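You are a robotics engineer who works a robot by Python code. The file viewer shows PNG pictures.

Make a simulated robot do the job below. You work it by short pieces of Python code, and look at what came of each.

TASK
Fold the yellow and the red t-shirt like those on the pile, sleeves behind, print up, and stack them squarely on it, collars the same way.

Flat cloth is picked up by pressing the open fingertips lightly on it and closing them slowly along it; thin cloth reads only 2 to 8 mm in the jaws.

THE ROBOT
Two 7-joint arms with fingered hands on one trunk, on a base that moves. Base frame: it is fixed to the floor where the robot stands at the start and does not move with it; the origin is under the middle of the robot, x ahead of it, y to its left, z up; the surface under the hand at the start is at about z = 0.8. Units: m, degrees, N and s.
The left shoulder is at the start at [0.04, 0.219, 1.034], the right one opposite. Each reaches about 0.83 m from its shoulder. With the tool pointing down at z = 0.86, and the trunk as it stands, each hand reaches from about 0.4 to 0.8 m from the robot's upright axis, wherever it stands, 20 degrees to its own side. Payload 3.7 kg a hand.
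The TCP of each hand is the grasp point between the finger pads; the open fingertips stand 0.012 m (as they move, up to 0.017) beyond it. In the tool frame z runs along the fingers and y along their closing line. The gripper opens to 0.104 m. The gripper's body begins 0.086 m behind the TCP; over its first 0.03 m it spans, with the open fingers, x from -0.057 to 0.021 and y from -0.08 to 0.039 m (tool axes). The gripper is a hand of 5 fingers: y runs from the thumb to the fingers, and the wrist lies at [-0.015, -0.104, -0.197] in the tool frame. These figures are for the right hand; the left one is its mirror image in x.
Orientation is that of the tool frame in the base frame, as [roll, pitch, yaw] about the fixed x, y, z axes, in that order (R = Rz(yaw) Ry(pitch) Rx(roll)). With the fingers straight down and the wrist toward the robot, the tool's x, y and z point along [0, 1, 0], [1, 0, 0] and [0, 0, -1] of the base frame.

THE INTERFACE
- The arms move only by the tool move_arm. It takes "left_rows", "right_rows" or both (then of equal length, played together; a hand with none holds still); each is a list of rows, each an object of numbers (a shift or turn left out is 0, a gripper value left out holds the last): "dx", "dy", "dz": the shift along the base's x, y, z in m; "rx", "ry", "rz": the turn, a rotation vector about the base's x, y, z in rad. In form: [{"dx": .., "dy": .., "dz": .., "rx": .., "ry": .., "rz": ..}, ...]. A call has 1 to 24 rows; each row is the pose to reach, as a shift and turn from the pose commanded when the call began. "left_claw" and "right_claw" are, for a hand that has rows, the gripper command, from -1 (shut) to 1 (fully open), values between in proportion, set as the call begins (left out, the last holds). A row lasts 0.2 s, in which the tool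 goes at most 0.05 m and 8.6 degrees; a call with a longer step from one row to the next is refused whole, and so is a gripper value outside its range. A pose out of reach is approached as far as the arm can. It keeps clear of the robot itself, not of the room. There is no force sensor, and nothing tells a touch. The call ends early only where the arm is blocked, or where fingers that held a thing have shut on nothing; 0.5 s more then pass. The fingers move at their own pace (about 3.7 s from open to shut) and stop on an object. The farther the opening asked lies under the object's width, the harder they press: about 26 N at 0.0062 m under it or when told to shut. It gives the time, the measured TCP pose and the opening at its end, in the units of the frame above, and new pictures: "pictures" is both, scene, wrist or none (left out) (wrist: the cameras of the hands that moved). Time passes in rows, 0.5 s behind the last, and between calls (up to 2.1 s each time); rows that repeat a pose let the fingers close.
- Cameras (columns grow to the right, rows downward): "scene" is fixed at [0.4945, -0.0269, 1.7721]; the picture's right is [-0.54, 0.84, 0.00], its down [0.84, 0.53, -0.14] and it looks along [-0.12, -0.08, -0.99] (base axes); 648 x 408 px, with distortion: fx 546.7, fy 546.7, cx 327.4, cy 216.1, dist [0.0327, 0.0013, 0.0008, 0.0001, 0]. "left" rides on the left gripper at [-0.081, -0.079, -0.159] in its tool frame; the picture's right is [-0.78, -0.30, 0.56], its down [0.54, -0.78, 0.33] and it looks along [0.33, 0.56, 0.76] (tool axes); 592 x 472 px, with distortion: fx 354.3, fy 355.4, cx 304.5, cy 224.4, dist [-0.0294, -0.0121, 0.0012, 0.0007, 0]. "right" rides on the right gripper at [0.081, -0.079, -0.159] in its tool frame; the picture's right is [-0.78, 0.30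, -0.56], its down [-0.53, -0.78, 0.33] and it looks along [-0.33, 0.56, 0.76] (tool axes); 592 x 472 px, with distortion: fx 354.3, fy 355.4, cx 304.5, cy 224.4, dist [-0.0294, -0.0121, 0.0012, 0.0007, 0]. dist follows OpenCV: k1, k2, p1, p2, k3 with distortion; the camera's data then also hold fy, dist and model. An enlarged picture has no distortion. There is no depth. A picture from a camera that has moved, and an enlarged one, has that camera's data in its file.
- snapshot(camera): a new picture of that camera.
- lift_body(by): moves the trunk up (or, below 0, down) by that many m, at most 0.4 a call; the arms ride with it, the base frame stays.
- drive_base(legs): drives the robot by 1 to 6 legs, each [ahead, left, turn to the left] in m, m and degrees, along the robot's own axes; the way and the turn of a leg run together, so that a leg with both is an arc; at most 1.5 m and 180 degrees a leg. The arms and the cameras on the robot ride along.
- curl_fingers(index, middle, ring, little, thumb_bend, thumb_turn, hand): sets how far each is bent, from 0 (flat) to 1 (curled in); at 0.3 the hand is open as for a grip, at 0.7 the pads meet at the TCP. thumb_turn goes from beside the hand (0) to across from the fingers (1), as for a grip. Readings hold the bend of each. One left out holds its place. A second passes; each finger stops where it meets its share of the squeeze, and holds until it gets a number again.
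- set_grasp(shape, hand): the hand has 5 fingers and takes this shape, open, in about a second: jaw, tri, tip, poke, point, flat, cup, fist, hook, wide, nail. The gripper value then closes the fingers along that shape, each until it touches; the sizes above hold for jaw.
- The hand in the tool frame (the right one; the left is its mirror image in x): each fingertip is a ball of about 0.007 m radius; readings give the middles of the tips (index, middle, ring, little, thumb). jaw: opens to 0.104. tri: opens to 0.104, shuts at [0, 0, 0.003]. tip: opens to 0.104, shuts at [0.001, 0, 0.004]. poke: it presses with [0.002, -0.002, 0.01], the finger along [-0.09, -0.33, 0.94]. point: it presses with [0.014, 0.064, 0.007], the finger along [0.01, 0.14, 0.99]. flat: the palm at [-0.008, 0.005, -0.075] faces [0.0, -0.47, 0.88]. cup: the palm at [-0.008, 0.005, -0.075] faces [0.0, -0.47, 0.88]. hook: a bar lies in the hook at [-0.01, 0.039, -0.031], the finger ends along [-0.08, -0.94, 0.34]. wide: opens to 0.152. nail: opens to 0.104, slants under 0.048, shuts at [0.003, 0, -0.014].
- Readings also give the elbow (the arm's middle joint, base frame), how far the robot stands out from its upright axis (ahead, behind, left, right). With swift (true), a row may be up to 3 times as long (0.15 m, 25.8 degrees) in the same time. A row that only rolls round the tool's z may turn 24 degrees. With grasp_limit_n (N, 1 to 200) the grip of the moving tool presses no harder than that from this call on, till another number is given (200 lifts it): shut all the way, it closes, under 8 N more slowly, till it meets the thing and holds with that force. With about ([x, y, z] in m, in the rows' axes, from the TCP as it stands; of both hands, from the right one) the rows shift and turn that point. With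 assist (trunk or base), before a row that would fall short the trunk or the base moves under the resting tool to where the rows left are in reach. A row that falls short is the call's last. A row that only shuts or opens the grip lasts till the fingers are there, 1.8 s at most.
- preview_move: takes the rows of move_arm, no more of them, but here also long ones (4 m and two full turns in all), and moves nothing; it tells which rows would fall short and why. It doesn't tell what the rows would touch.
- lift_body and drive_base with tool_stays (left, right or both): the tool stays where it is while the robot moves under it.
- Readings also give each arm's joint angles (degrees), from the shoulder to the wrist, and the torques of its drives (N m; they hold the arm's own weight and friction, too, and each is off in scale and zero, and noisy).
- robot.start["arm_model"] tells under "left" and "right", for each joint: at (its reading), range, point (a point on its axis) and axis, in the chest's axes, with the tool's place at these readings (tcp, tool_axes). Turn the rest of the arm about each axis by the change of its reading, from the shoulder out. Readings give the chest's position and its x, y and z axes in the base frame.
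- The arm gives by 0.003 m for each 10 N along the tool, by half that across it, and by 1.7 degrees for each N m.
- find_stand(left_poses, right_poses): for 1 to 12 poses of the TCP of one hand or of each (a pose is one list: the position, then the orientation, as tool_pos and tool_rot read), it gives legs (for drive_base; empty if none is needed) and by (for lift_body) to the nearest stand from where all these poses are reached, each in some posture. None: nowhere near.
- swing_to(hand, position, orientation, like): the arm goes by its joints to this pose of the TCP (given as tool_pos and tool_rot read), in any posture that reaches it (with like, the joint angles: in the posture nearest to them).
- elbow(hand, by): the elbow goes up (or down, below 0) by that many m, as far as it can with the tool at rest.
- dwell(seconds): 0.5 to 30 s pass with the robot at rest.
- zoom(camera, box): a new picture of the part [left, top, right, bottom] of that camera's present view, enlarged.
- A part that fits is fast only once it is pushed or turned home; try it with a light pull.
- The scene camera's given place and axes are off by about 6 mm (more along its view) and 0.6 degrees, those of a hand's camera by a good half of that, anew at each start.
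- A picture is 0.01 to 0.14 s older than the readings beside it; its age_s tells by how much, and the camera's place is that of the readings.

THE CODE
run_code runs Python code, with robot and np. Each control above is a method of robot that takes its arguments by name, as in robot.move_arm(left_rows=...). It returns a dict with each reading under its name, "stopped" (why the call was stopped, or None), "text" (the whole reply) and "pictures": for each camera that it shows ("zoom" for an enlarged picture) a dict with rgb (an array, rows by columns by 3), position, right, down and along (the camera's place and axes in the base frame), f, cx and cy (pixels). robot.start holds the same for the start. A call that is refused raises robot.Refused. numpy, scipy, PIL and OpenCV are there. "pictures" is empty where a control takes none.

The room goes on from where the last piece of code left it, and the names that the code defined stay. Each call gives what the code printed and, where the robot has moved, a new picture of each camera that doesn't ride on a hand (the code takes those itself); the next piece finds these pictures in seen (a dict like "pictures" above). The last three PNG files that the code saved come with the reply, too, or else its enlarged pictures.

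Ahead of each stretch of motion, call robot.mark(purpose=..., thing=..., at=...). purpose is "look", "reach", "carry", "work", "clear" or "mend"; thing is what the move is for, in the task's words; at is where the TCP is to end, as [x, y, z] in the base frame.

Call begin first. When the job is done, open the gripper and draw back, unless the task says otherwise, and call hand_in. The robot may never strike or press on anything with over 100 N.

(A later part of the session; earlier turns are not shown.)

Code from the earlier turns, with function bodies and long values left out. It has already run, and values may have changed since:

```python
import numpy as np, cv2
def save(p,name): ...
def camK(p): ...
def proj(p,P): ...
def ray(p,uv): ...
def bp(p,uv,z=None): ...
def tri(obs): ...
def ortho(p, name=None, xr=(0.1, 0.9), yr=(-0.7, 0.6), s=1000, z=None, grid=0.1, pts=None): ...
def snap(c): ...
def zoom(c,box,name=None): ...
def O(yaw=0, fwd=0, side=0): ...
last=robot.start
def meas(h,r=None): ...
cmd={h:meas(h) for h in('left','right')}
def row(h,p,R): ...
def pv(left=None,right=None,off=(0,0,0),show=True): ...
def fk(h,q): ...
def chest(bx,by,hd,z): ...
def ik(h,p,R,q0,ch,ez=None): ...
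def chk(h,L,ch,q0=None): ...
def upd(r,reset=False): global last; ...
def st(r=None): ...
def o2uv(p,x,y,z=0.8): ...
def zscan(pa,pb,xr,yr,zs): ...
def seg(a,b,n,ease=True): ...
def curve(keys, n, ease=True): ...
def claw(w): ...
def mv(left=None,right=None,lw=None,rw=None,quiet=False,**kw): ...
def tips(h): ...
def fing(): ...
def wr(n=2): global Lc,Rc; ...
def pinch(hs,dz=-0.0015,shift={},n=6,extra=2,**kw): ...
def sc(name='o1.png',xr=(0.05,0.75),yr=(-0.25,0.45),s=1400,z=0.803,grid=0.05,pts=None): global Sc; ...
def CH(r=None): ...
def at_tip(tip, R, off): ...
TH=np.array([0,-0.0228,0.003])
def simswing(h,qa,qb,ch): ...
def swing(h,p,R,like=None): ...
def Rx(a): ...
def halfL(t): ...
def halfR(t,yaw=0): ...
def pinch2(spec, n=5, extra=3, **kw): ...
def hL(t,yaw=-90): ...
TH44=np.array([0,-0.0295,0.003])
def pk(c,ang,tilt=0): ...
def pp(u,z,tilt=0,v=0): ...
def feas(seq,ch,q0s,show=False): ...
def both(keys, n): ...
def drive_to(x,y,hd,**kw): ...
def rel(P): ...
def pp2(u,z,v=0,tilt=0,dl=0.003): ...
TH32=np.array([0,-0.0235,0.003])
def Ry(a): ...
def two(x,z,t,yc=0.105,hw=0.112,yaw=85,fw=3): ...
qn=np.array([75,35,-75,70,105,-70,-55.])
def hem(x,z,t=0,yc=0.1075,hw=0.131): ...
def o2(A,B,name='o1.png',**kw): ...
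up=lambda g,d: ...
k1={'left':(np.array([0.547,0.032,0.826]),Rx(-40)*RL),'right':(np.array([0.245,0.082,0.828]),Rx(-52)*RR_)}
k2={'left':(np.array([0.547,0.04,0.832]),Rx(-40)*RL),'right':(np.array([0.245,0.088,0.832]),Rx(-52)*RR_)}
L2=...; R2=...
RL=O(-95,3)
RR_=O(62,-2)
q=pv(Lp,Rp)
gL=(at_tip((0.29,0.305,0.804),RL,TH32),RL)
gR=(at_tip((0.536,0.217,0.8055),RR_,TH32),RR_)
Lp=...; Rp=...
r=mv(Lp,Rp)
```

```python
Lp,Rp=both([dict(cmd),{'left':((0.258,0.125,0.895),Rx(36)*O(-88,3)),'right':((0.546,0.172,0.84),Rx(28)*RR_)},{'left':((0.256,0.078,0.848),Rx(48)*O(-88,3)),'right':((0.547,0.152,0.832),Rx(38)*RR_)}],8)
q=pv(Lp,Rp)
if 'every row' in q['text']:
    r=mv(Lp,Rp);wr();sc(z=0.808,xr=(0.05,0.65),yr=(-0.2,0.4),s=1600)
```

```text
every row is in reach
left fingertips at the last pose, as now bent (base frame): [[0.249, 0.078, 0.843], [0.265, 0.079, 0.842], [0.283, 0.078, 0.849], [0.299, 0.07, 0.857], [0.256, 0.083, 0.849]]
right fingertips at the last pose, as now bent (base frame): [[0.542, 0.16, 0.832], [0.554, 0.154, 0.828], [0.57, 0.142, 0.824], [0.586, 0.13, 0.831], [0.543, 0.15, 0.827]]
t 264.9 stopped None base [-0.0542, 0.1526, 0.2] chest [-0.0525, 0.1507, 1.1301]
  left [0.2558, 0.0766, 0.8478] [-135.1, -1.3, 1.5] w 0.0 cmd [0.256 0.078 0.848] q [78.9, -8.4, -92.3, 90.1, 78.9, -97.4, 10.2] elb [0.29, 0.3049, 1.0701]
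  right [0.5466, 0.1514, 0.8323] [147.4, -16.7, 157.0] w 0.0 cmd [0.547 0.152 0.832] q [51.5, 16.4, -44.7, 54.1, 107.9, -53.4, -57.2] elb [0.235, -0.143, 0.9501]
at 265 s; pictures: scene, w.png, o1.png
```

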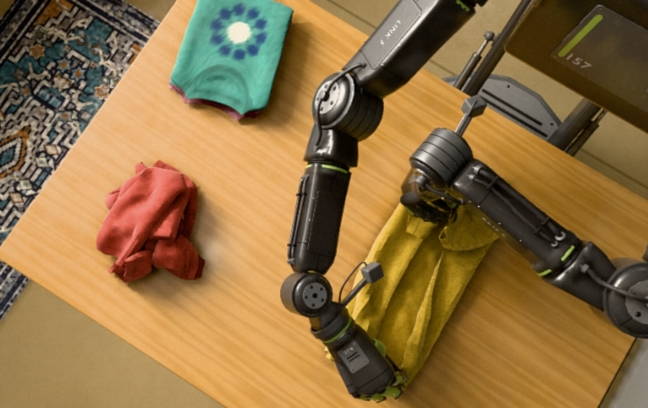

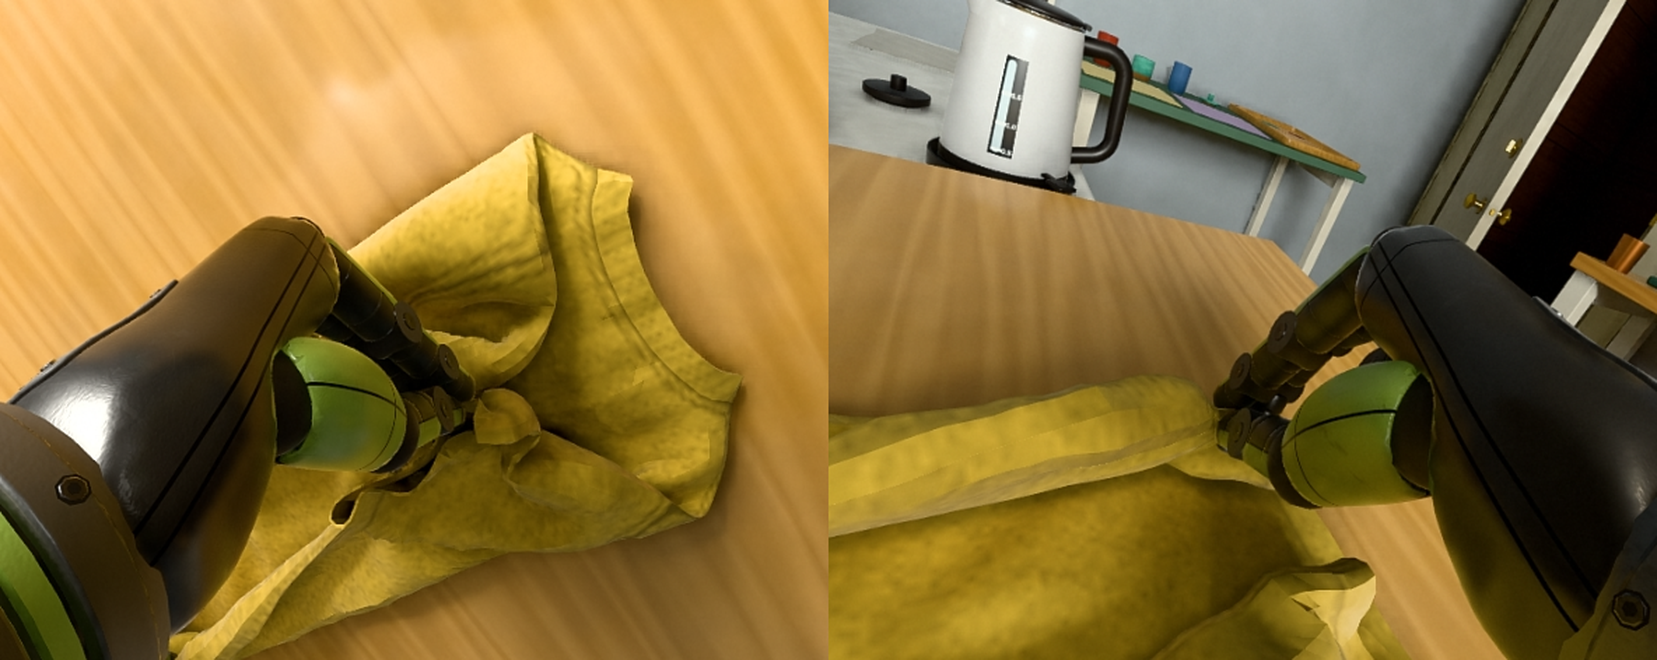

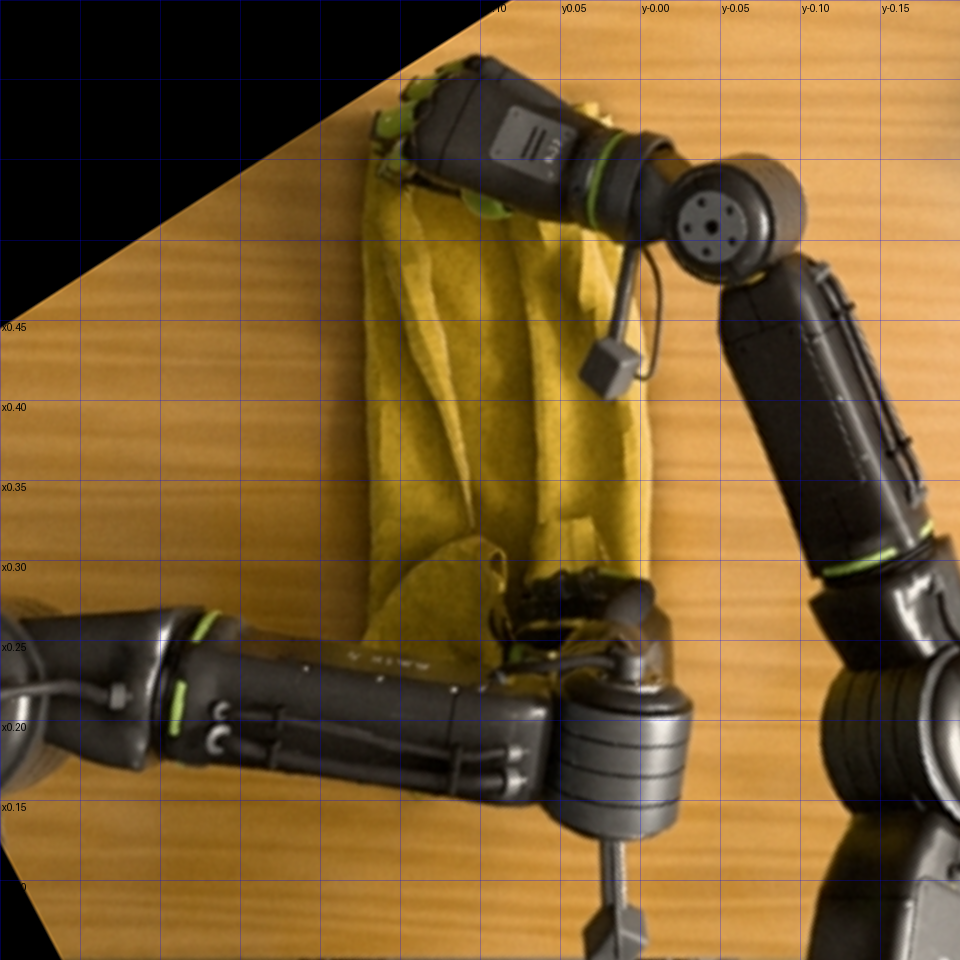

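```python
print(bp(Lc,np.array([(700,518),(533,133),(741,375),(632,177),(600,548),(490,555)])/1.4,0.808))
```

```text
[[0.2009 0.2036 0.808 ]
 [0.1722 0.0164 0.808 ]
 [0.1546 0.1457 0.808 ]
 [0.151  0.0515 0.808 ]
 [0.2499 0.1991 0.808 ]
 [0.3023 0.1792 0.808 ]]
at 265 s; pictures: none, as the robot has not moved
```

```python
k1={'left':(np.array([0.266,0.05,0.842]),Rx(48)*O(-88,3)),'right':(np.array([0.548,0.153,0.826]),Rx(40)*RR_)}
Lp,Rp=both([dict(cmd),k1],4)
q=pv(Lp,Rp,show=False);print(q['text'][:80])
r=mv(Lp,Rp,quiet=True);wr()
ortho(Lc,'o1.png',xr=(0.1,0.4),yr=(-0.04,0.26),s=2500,z=0.81,grid=0.02)
```

```text
every row is in reach
left fingertips at the last pose, as now bent (base frame)
at 267 s; pictures: scene, w.png, o1.png
```

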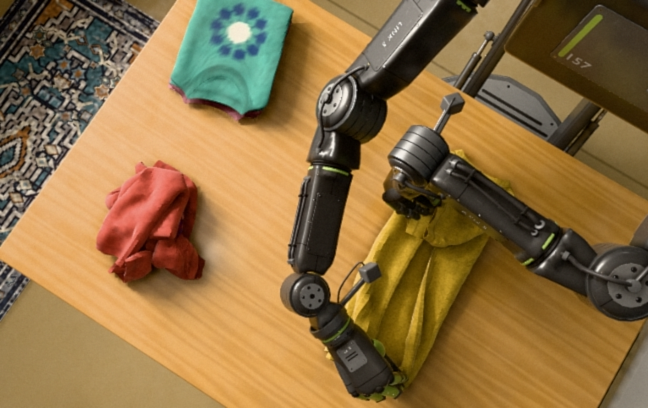

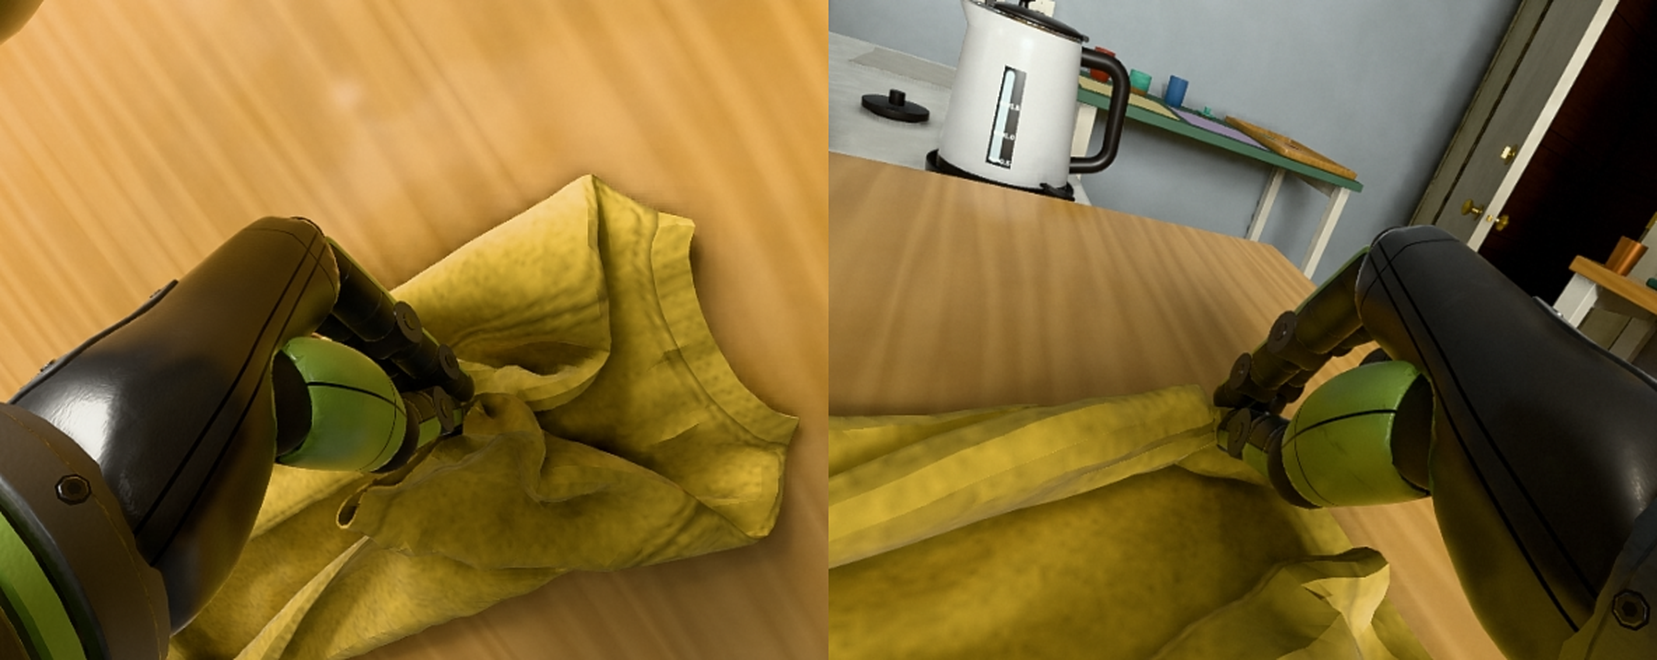

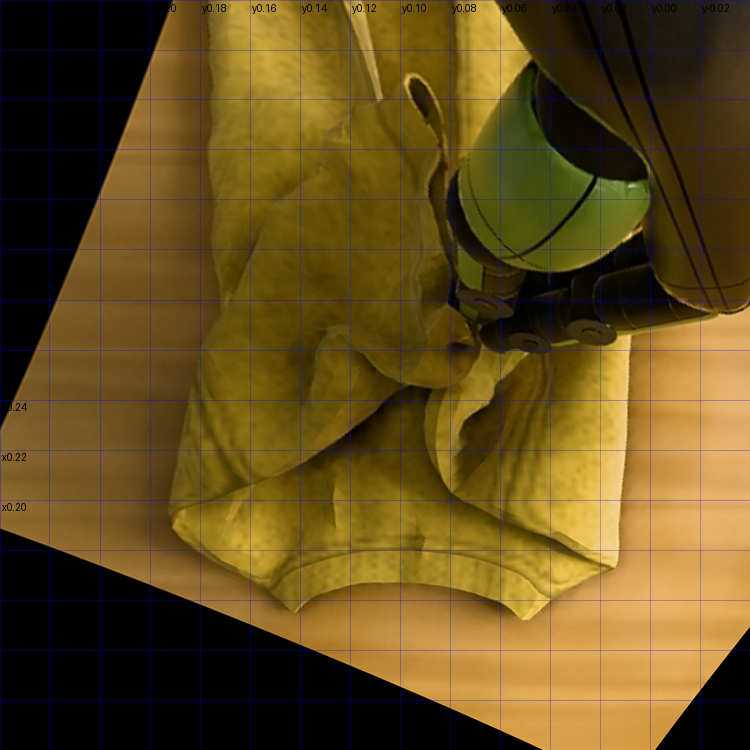

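```python
robot.mark(purpose='clear',thing='yellow t-shirt',at=[0.36,0.14,0.93])
k1=dict(cmd)
k2={'left':(np.array([0.266,0.045,0.847]),Rx(48)*O(-88,3)),'right':(np.array([0.548,0.145,0.832]),Rx(40)*RR_)}
Lp,Rp=both([k1,k2],4)
L2,R2=both([k2,{'left':(np.array([0.27,0.035,0.875]),Rx(38)*O(-86,3)),'right':(np.array([0.548,0.11,0.843]),Rx(34)*RR_)},{'left':(np.array([0.31,0.12,0.925]),Rx(12)*O(-65,3)),'right':(np.array([0.51,0.05,0.90]),Rx(12)*O(52))},{'left':(np.array([0.385,0.22,0.925]),O(-40,3)),'right':(np.array([0.40,0.06,0.925]),O(40,3))}],14)
q=pv(Lp+L2,Rp+R2)
if 'every row' in q['text']:
    r=mv(Lp+L2,Rp+R2,0.034,0.034,quiet=True)
    robot.mark(purpose='reach',thing='yellow t-shirt',at=[0.19,0.168,0.81])
    r=robot.drive_base(legs=[[-0.195,-0.052,0]]);upd(r,True);st()
    wr();sc(z=0.808,xr=(0.05,0.65),yr=(-0.2,0.4),s=1600)
    o2((Lc,(0.12,0.32),(-0.01,0.23),0.808,list(tips('left'))),(Rc,(0.12,0.32),(-0.03,0.21),0.808,list(tips('right'))),name='o2.png',s=3000,grid=0.02)
```

```text
every row is in reach
left fingertips at the last pose, as now bent (base frame): [[0.383, 0.212, 0.921], [0.393, 0.225, 0.92], [0.402, 0.24, 0.925], [0.412, 0.252, 0.937], [0.383, 0.222, 0.922]]
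right fingertips at the last pose, as now bent (base frame): [[0.398, 0.068, 0.92], [0.407, 0.057, 0.92], [0.417, 0.039, 0.925], [0.428, 0.028, 0.937], [0.394, 0.056, 0.922]]
t 273.8 stopped None base [-0.2525, 0.0992, 0.0] chest [-0.2477, 0.1001, 1.1315]
  left [0.19, 0.167, 0.9254] [176.9, 0.0, 50.1] w 0.034 cmd [0.19   0.167  0.9254] q [71.6, 44.3, -71.6, 123.2, 57.7, -69.0, 38.2] elb [0.021, 0.5272, 1.0621]
  right [0.2051, 0.0081, 0.926] [176.8, 0.0, 129.9] w 0.0359 cmd [0.2051 0.0081 0.926 ] q [65.8, 46.2, -63.8, 120.7, 59.9, -70.0, 30.1] elb [0.006, -0.3361, 1.045]
at 274 s; pictures: scene, w.png, o1.png, o2.png
```

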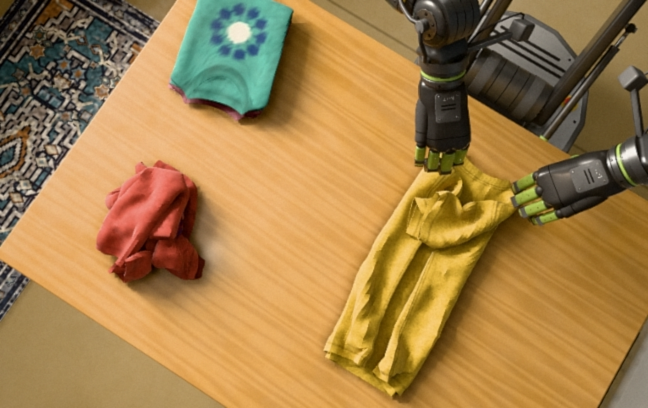

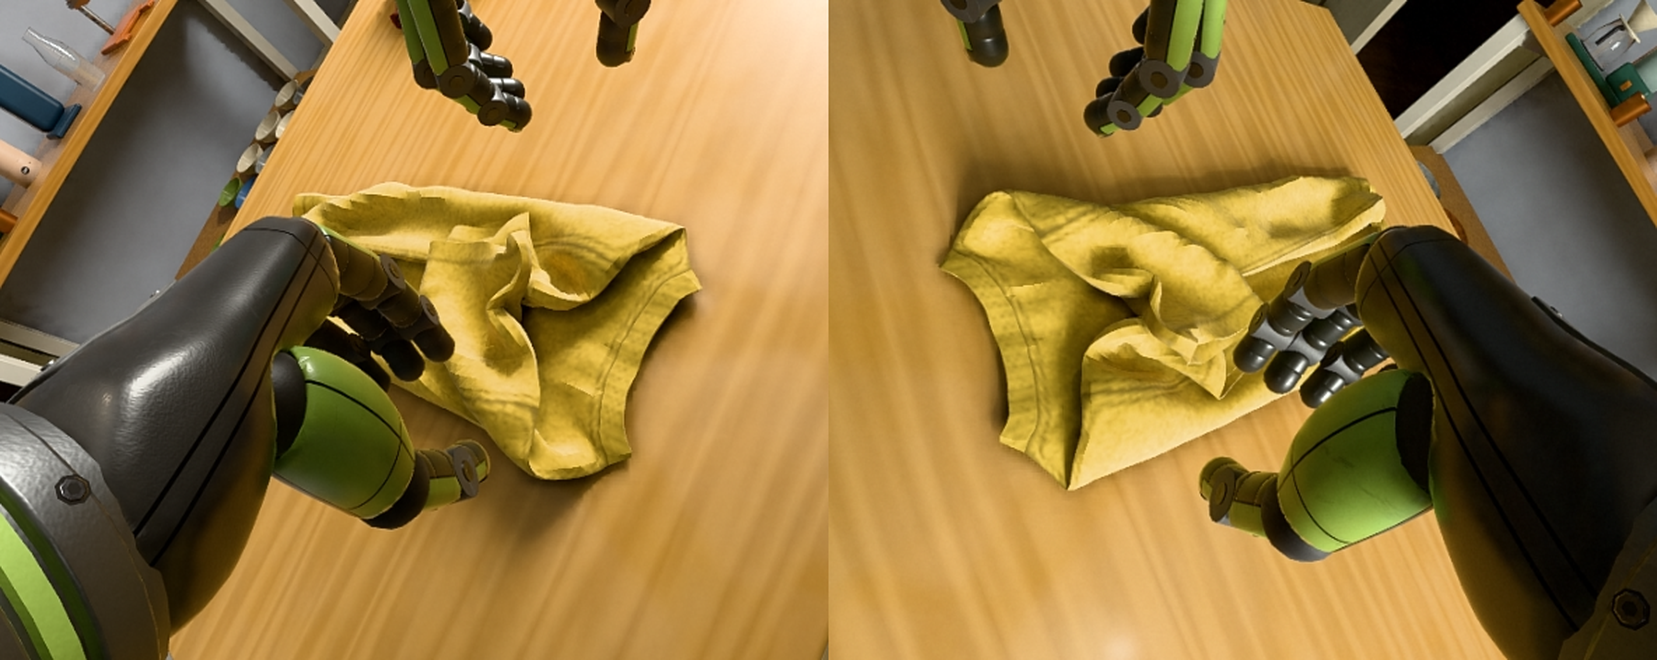

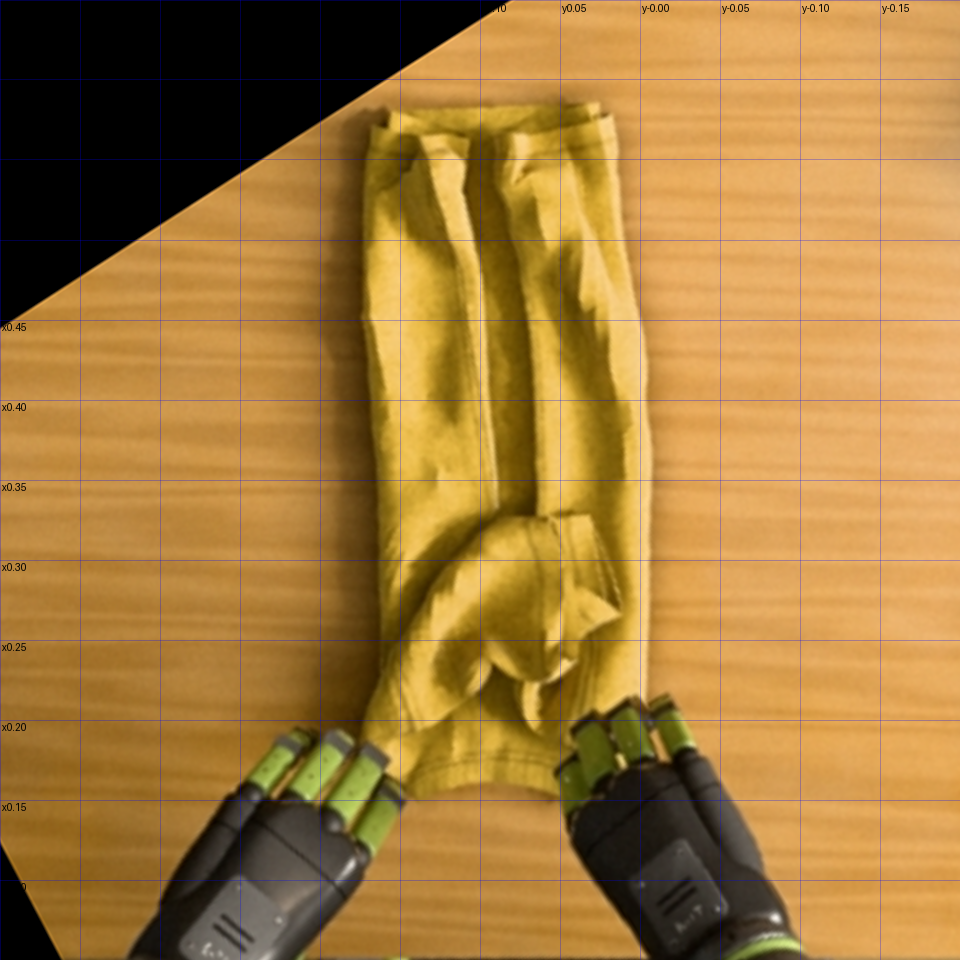

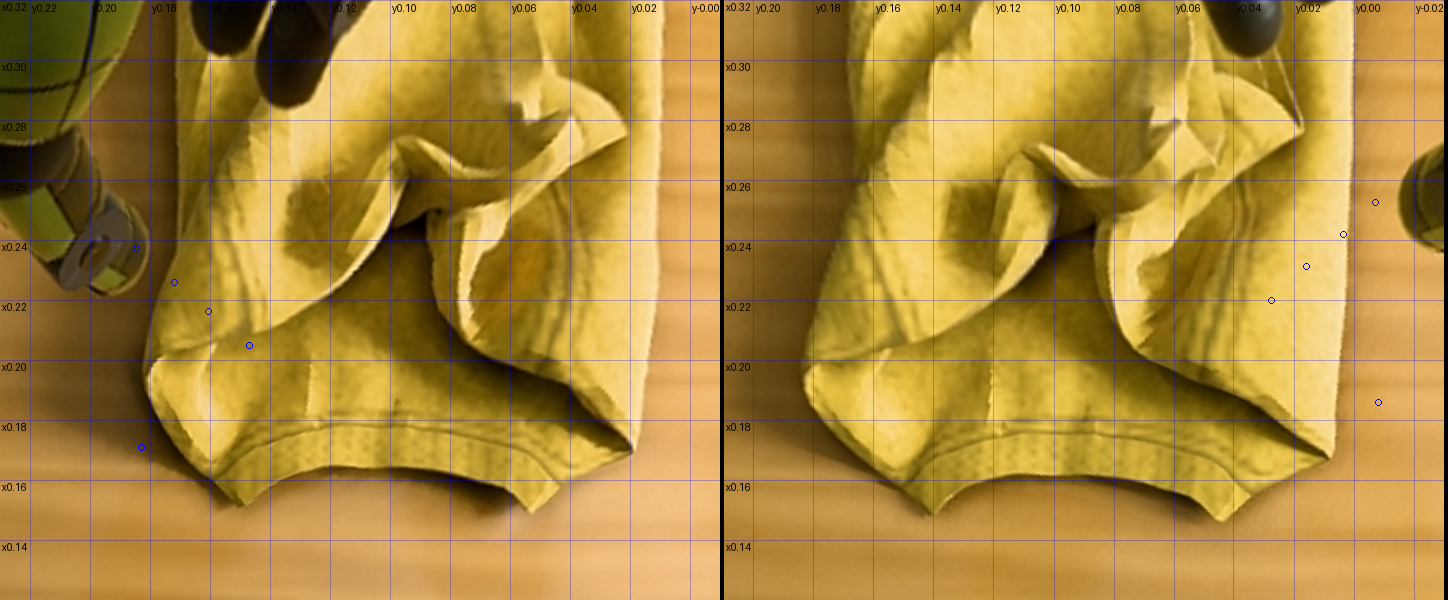

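```python
st()
```

```text
t 273.8 stopped None base [-0.2525, 0.0992, 0.0] chest [-0.2477, 0.1001, 1.1315]
  left [0.19, 0.167, 0.9254] [176.9, 0.0, 50.1] w 0.034 cmd [0.19   0.167  0.9254] q [71.6, 44.3, -71.6, 123.2, 57.7, -69.0, 38.2] elb [0.021, 0.5272, 1.0621]
  right [0.2051, 0.0081, 0.926] [176.8, 0.0, 129.9] w 0.0359 cmd [0.2051 0.0081 0.926 ] q [65.8, 46.2, -63.8, 120.7, 59.9, -70.0, 30.1] elb [0.006, -0.3361, 1.045]
at 274 s; pictures: none, as the robot has not moved
```

```python
sc('o1.png',xr=(0.0,0.76),yr=(-0.6,0.4),s=1100)
wr()
Z=zoom('scene',[230,40,560,248]);ortho(Z,'o2.png',xr=(0.05,0.65),yr=(-0.1,0.3),s=1700,z=0.81,grid=0.05)
print(TH32,TH44,TH,qn)
```

```text
[ 0.     -0.0235  0.003 ] [ 0.     -0.0295  0.003 ] [ 0.     -0.0228  0.003 ] [ 75.  35. -75.  70. 105. -70. -55.]
at 274 s; pictures: o1.png, w.png, o2.png
```

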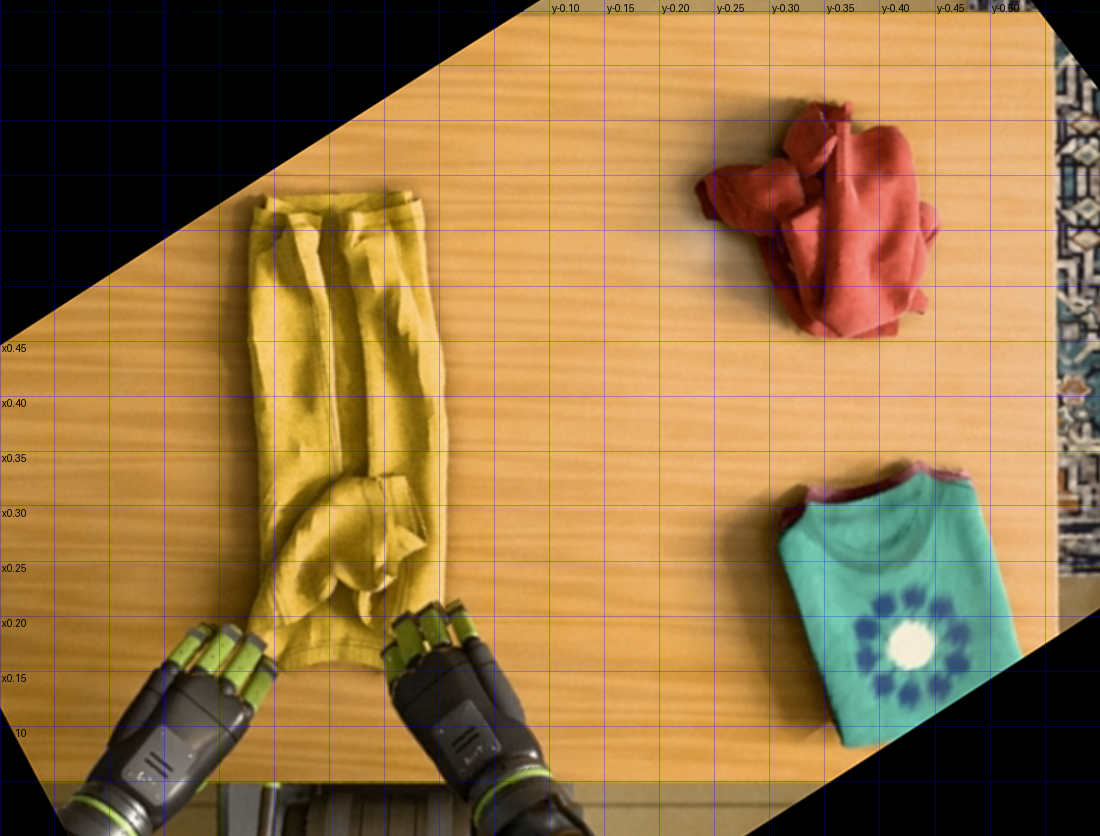

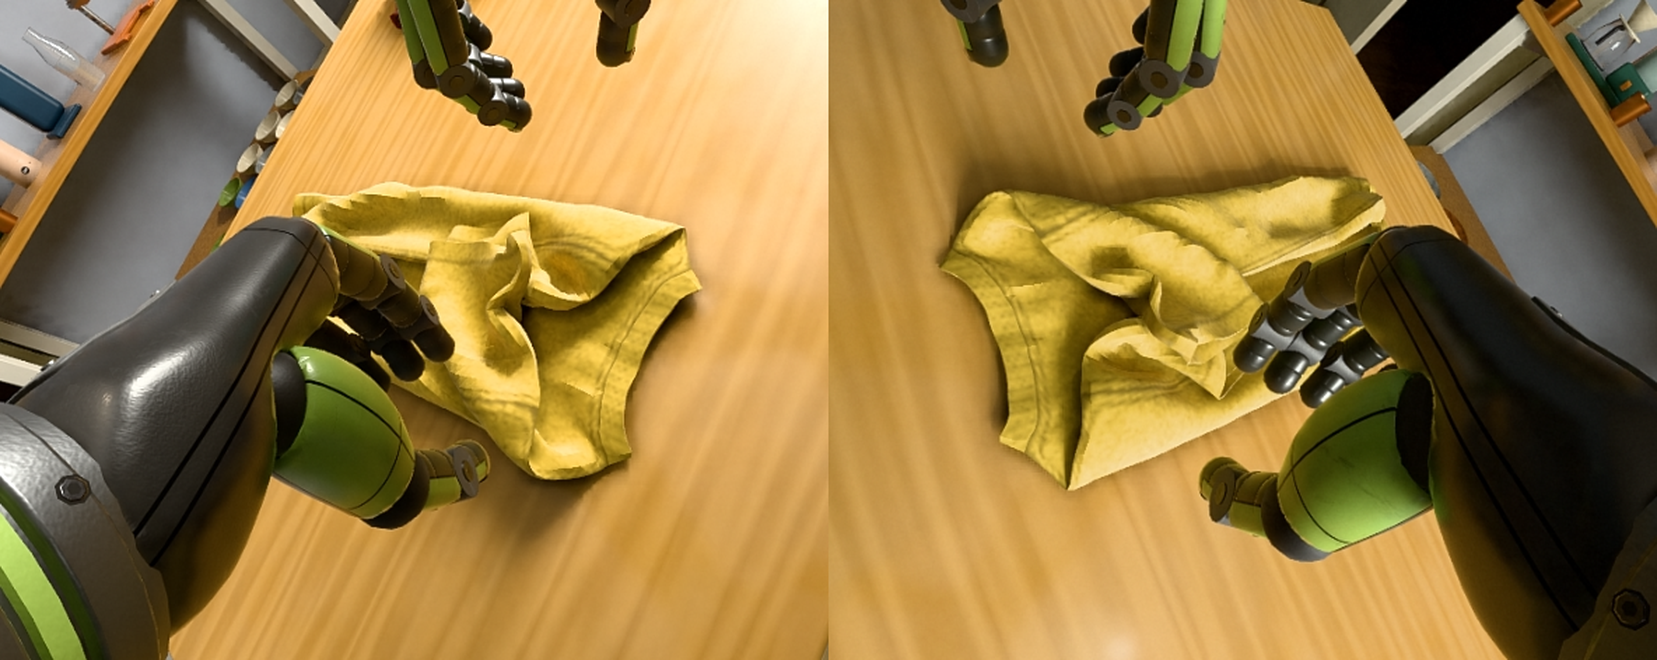

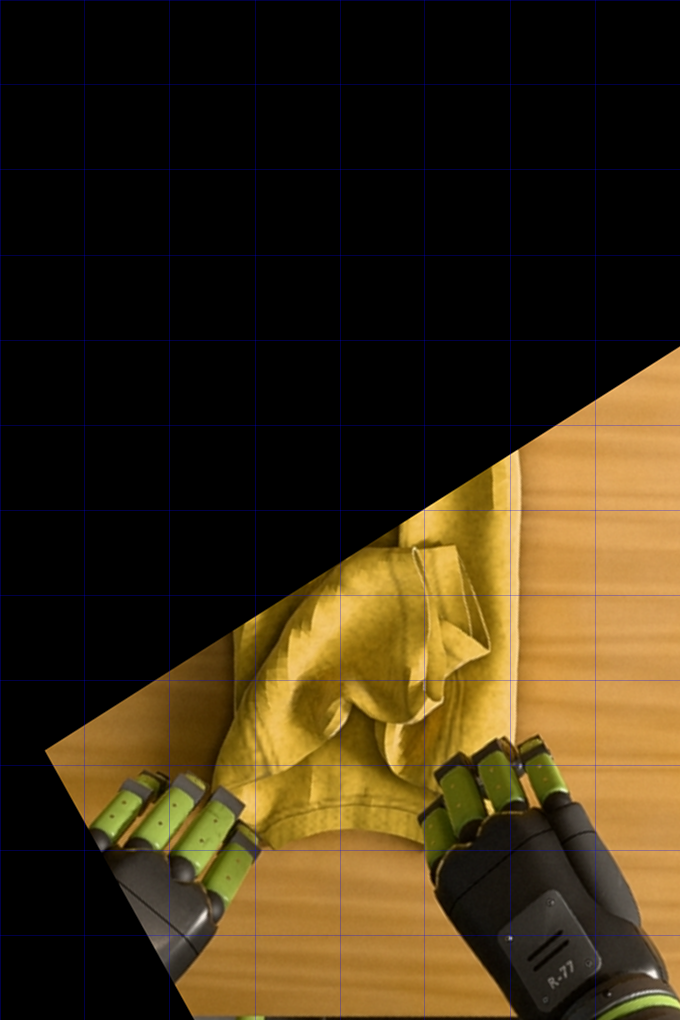

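```python
GL=(at_tip([0.170,0.178,0.8045],O(-32,3),TH32),O(-32,3))
GR=(at_tip([0.152,0.022,0.8045],O(32,3),TH32),O(32,3))
def tipw(h,g):
    T=np.array(last[h+'_fingertips']);return g[1].apply(T)+g[0]
print(GL[0],GR[0]);print(np.round(tipw('left',GL),3));print(np.round(tipw('right',GR),3))
pts=list(tipw('left',GL))+list(tipw('right',GR))
o2((Lc,(0.1,0.36),(-0.04,0.24),0.812,pts),(Rc,(0.1,0.36),(-0.04,0.24),0.812,pts),'o1.png',s=2800,grid=0.02)
```

```text
[0.18976867 0.16564717 0.80872578] [0.17176867 0.03435283 0.80872578]
[[0.207 0.148 0.806]
 [0.217 0.163 0.805]
 [0.225 0.175 0.809]
 [0.234 0.189 0.822]
 [0.169 0.179 0.804]]
[[0.189 0.052 0.806]
 [0.199 0.038 0.805]
 [0.207 0.025 0.81 ]
 [0.217 0.013 0.822]
 [0.15  0.021 0.804]]
at 274 s; pictures: o1.png
```

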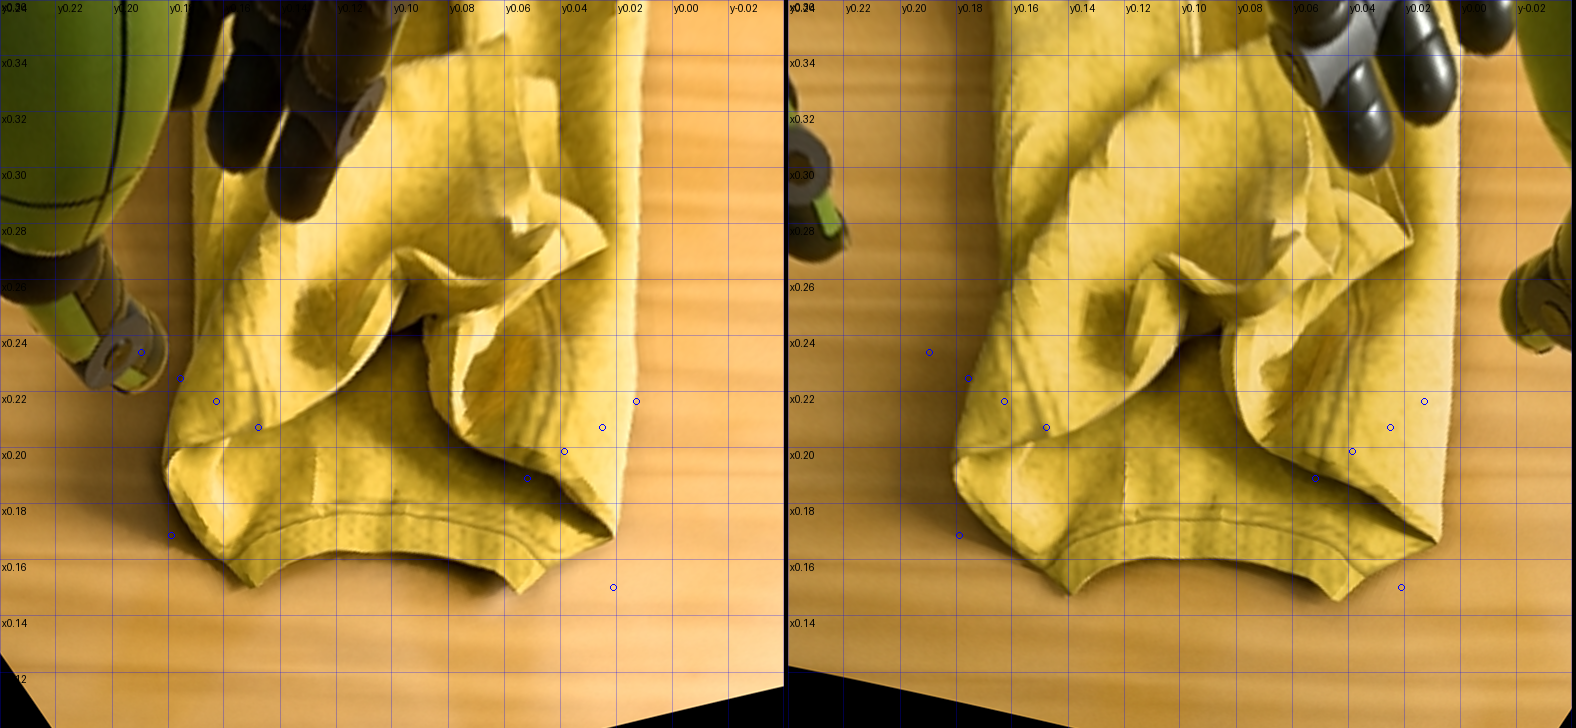

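```python
robot.mark(purpose='reach',thing='yellow t-shirt',at=[0.19,0.166,0.809])
K=[dict(cmd),{'left':up(GL,0.03),'right':up(GR,0.03)},{'left':up(GL,-0.0005),'right':up(GR,-0.0005)}]
Lp,Rp=both(K,7);q=pv(Lp,Rp)
mv(Lp,Rp,0.032,0.032);print(tips('left'));print(tips('right'));wr()
```

```text
every row is in reach
left fingertips at the last pose, as now bent (base frame): [[0.207, 0.148, 0.805], [0.216, 0.163, 0.805], [0.225, 0.176, 0.808], [0.234, 0.189, 0.821], [0.169, 0.179, 0.804]]
right fingertips at the last pose, as now bent (base frame): [[0.189, 0.051, 0.805], [0.198, 0.037, 0.805], [0.207, 0.024, 0.809], [0.217, 0.012, 0.821], [0.151, 0.02, 0.803]]
t 275.7 stopped None base [-0.2524, 0.0992, 0.0] chest [-0.2482, 0.1002, 1.1314]
  left [0.1897, 0.1655, 0.81] [176.9, 0.1, 57.7] w 0.0327 cmd [0.1898 0.1656 0.8082] q [56.7, 41.9, -77.6, 119.1, 35.0, -63.3, 48.0] elb [0.001, 0.5159, 0.9989]
  right [0.1716, 0.0345, 0.8095] [176.8, -0.1, 122.3] w 0.0316 cmd [0.1718 0.0344 0.8082] q [50.1, 41.8, -71.8, 122.6, 32.4, -67.2, 46.0] elb [-0.015, -0.3159, 0.9769]
[[0.2062 0.1482 0.8076]
 [0.2147 0.1621 0.8086]
 [0.2246 0.1751 0.8106]
 [0.2331 0.1892 0.8231]
 [0.1691 0.1783 0.8056]]
[[0.1881 0.0523 0.8069]
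 [0.1962 0.0372 0.8066]
 [0.2065 0.0241 0.811 ]
 [0.2152 0.0118 0.822 ]
 [0.1516 0.0217 0.806 ]]
at 276 s; pictures: scene, w.png
```

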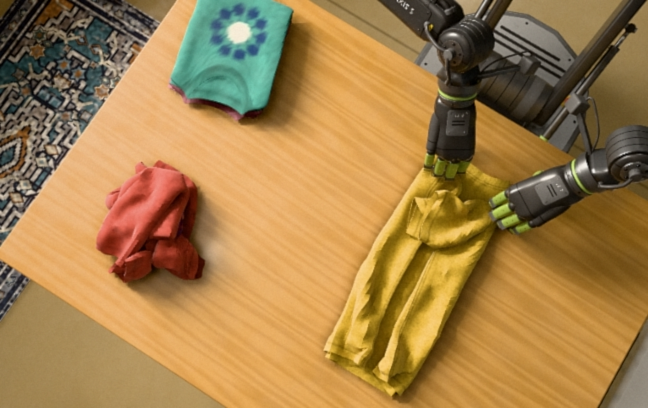

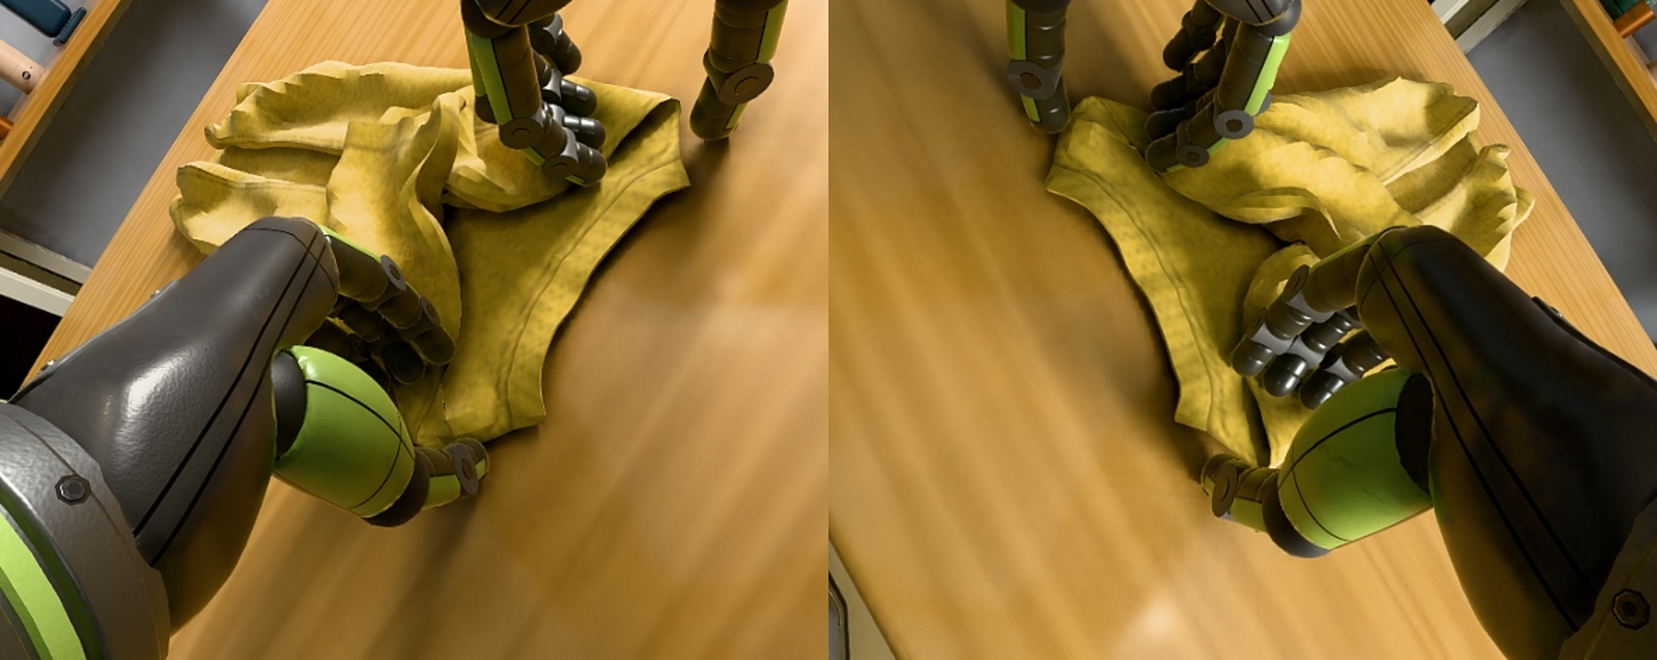

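```python
robot.mark(purpose='work',thing='yellow t-shirt',at=[0.2,0.16,0.809])
pinch2({'left':(0,0.011),'right':(0,0.011)},5,3);print(tips('left'));print(tips('right'));wr()
```

```text
t 277.8 stopped None base [-0.2525, 0.0992, 0.0] chest [-0.2483, 0.1005, 1.1309]
  left [0.199, 0.1599, 0.8098] [177.0, 0.0, 57.8] w 0.0 cmd [0.1991 0.1598 0.8082] q [58.4, 40.4, -78.7, 116.9, 35.7, -62.8, 48.1] elb [0.0091, 0.5101, 1.0008]
  right [0.1812, 0.0407, 0.8105] [176.8, -0.1, 122.3] w 0.0 cmd [0.1811 0.0402 0.8082] q [51.0, 40.2, -71.7, 120.5, 33.1, -67.2, 45.4] elb [-0.008, -0.3091, 0.976]
[[0.1977 0.1526 0.8056]
 [0.2122 0.1645 0.8072]
 [0.2138 0.1831 0.8097]
 [0.2242 0.1953 0.8223]
 [0.1986 0.1643 0.8076]]
[[0.1788 0.0481 0.8069]
 [0.1899 0.0336 0.8063]
 [0.1958 0.0172 0.8104]
 [0.2052 0.0052 0.8226]
 [0.1796 0.0378 0.8075]]
at 278 s; pictures: scene, w.png
```

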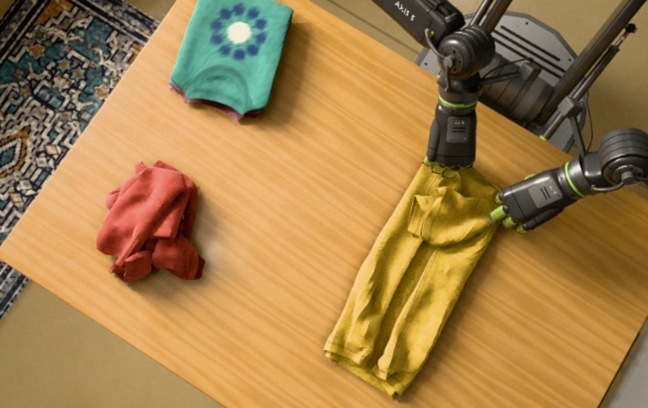

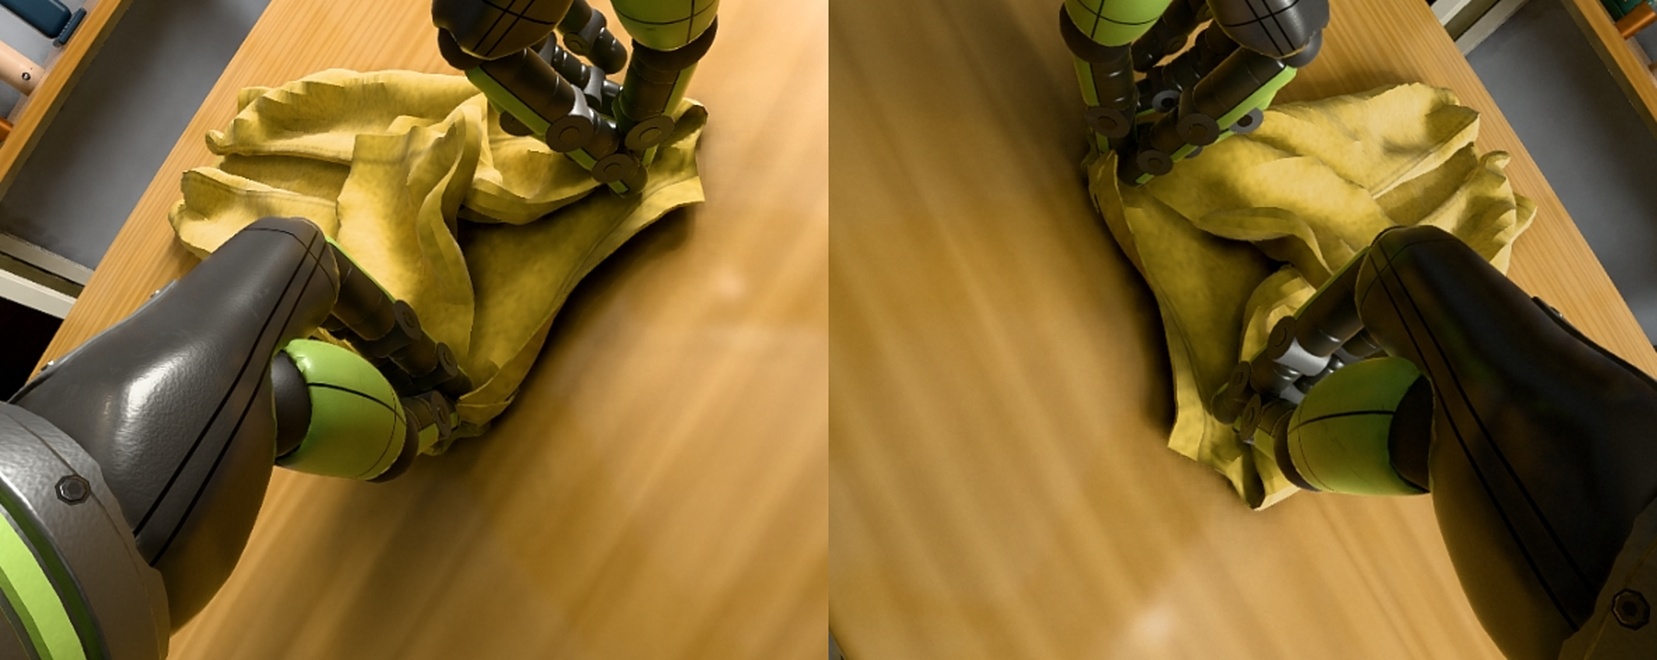

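```python
yl,yr_=0.160,0.040
def sh(x,z,t,dx=0.0,yaw=32,dy=0):
    return {'left':(np.array([x+dx,yl+dy,z]),Ry(t)*O(-yaw,3)),'right':(np.array([x-dx,yr_+dy,z]),Ry(t)*O(yaw,3))}
S1=[sh(0.17,0.822,0,0.009),sh(0.095,0.825,0,0.009),sh(0.10,0.89,-3,0.009),sh(0.165,0.955,-10,0.003)]
q0={h:last[h+'_joint angles'] for h in('left','right')}
print(feas(S1,chest(-0.2483,0.1,0,1.131),q0,True))
S2=[sh(0.365,0.955,-10,0.0),sh(0.385,0.93,-28,-0.003),sh(0.42,0.89,-45,-0.006),sh(0.445,0.85,-60,-0.008)]
for bx in(-0.05,-0.02):
  for cz in(1.131,1.18):
    print(bx,cz,feas(S2,chest(bx,0.1,0,cz),{'left':qn,'right':qn},bx==-0.05 and cz<1.15))
Lp,Rp=both([dict(cmd)]+S1,16);q=pv(Lp,Rp)
```

```text
left [0.179 0.16  0.822] err 0.000 0.0 [ 58  41 -78 122  35 -66  50] elb [0.01 0.51 1.  ]
left [0.104 0.16  0.825] err 0.000 0.0 [ 54  44 -80 136  27 -75  59] elb [-0.01  0.52  0.99]
left [0.109 0.16  0.89 ] err 0.000 0.0 [ 63  43 -73 138  44 -81  58] elb [0.01 0.52 1.03]
left [0.168 0.16  0.955] err 0.000 0.0 [ 73  38 -64 121  66 -84  47] elb [0.04 0.5  1.06]
right [0.161 0.04  0.822] err 0.000 0.0 [ 51  41 -72 125  33 -71  48] elb [-0.01 -0.31  0.98]
right [0.086 0.04  0.825] err 0.000 0.0 [ 46  43 -74 139  24 -79  55] elb [-0.03 -0.32  0.96]
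right [0.091 0.04  0.89 ] err 0.000 0.0 [ 55  41 -66 141  42 -88  56] elb [ 0.   -0.31  0.99]
right [0.162 0.04  0.955] err 0.000 0.0 [ 66  36 -57 122  63 -90  45] elb [ 0.04 -0.29  1.03]
(np.float64(0.0), {'left': (6, np.float64(0.99)), 'right': (3, np.float64(0.96))})
left [0.365 0.16  0.955] err 0.000 0.0 [ 76  40 -69 121  68 -81  48] elb [0.24 0.51 1.08]
left [0.382 0.16  0.93 ] err 0.000 0.0 [ 74  34 -68 102  82 -84  38] elb [0.25 0.48 1.07]
left [0.414 0.16  0.89 ] err 0.000 0.0 [ 72  24 -68  76  91 -91  25] elb [0.27 0.43 1.05]
left [0.437 0.16  0.85 ] err 0.000 0.0 [ 72  10 -69  40  95 -99   8] elb [0.29 0.35 1.04]
right [0.365 0.04  0.955] err 0.000 0.0 [ 77  40 -69 121  68 -81  48] elb [ 0.24 -0.31  1.08]
right [0.388 0.04  0.93 ] err 0.000 0.0 [ 75  33 -68 101  82 -84  37] elb [ 0.26 -0.28  1.07]
right [0.426 0.04  0.89 ] err 0.000 0.0 [ 73  23 -68  71  91 -91  22] elb [ 0.28 -0.22  1.05]
right [0.453 0.04  0.85 ] err 0.000 0.0 [  75    4  -69   28   93 -100    2] elb [ 0.3  -0.12  1.05]
-0.05 1.131 (np.float64(0.0), {'left': (16, np.float64(1.04)), 'right': (15, np.float64(1.05))})
-0.05 1.18 (np.float64(0.001), {'left': (19, np.float64(1.07)), 'right': (6, np.float64(1.07))})
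-0.02 1.131 (np.float64(0.0), {'left': (16, np.float64(1.03)), 'right': (16, np.float64(1.03))})
-0.02 1.18 (np.float64(0.0), {'left': (16, np.float64(1.05)), 'right': (16, np.float64(1.06))})
every row is in reach
left fingertips at the last pose, as now bent (base frame): [[0.167, 0.154, 0.951], [0.182, 0.166, 0.95], [0.183, 0.184, 0.952], [0.194, 0.196, 0.963], [0.167, 0.165, 0.953]]
right fingertips at the last pose, as now bent (base frame): [[0.158, 0.045, 0.952], [0.169, 0.03, 0.95], [0.177, 0.015, 0.952], [0.188, 0.003, 0.962], [0.164, 0.038, 0.953]]
at 278 s; pictures: scene
```

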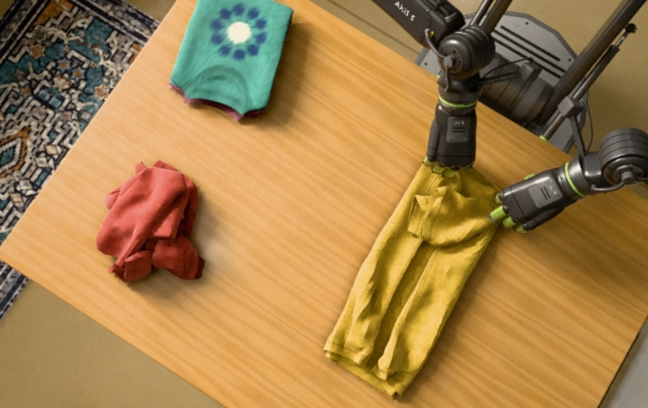

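```python
robot.mark(purpose='work',thing='yellow t-shirt',at=[0.11,0.16,0.89])
Lp,Rp=both([dict(cmd)]+S1[:3],11);mv(Lp,Rp);wr();sc('o1.png',xr=(0.0,0.66),yr=(-0.15,0.35),s=1400)
```

```text
t 281.7 stopped None base [-0.2524, 0.0992, 0.0] chest [-0.2477, 0.1002, 1.1314]
  left [0.1088, 0.1603, 0.8902] [179.4, 1.6, 58.0] w 0.0 cmd [0.109 0.16  0.89 ] q [63.1, 42.9, -73.0, 138.2, 44.2, -81.5, 58.0] elb [0.013, 0.5212, 1.0261]
  right [0.0912, 0.0383, 0.8893] [179.4, -1.6, 121.9] w 0.0 cmd [0.091 0.04  0.89 ] q [56.1, 41.4, -67.2, 141.6, 41.8, -87.0, 56.5] elb [0.002, -0.315, 0.9989]
at 282 s; pictures: scene, w.png, o1.png
```

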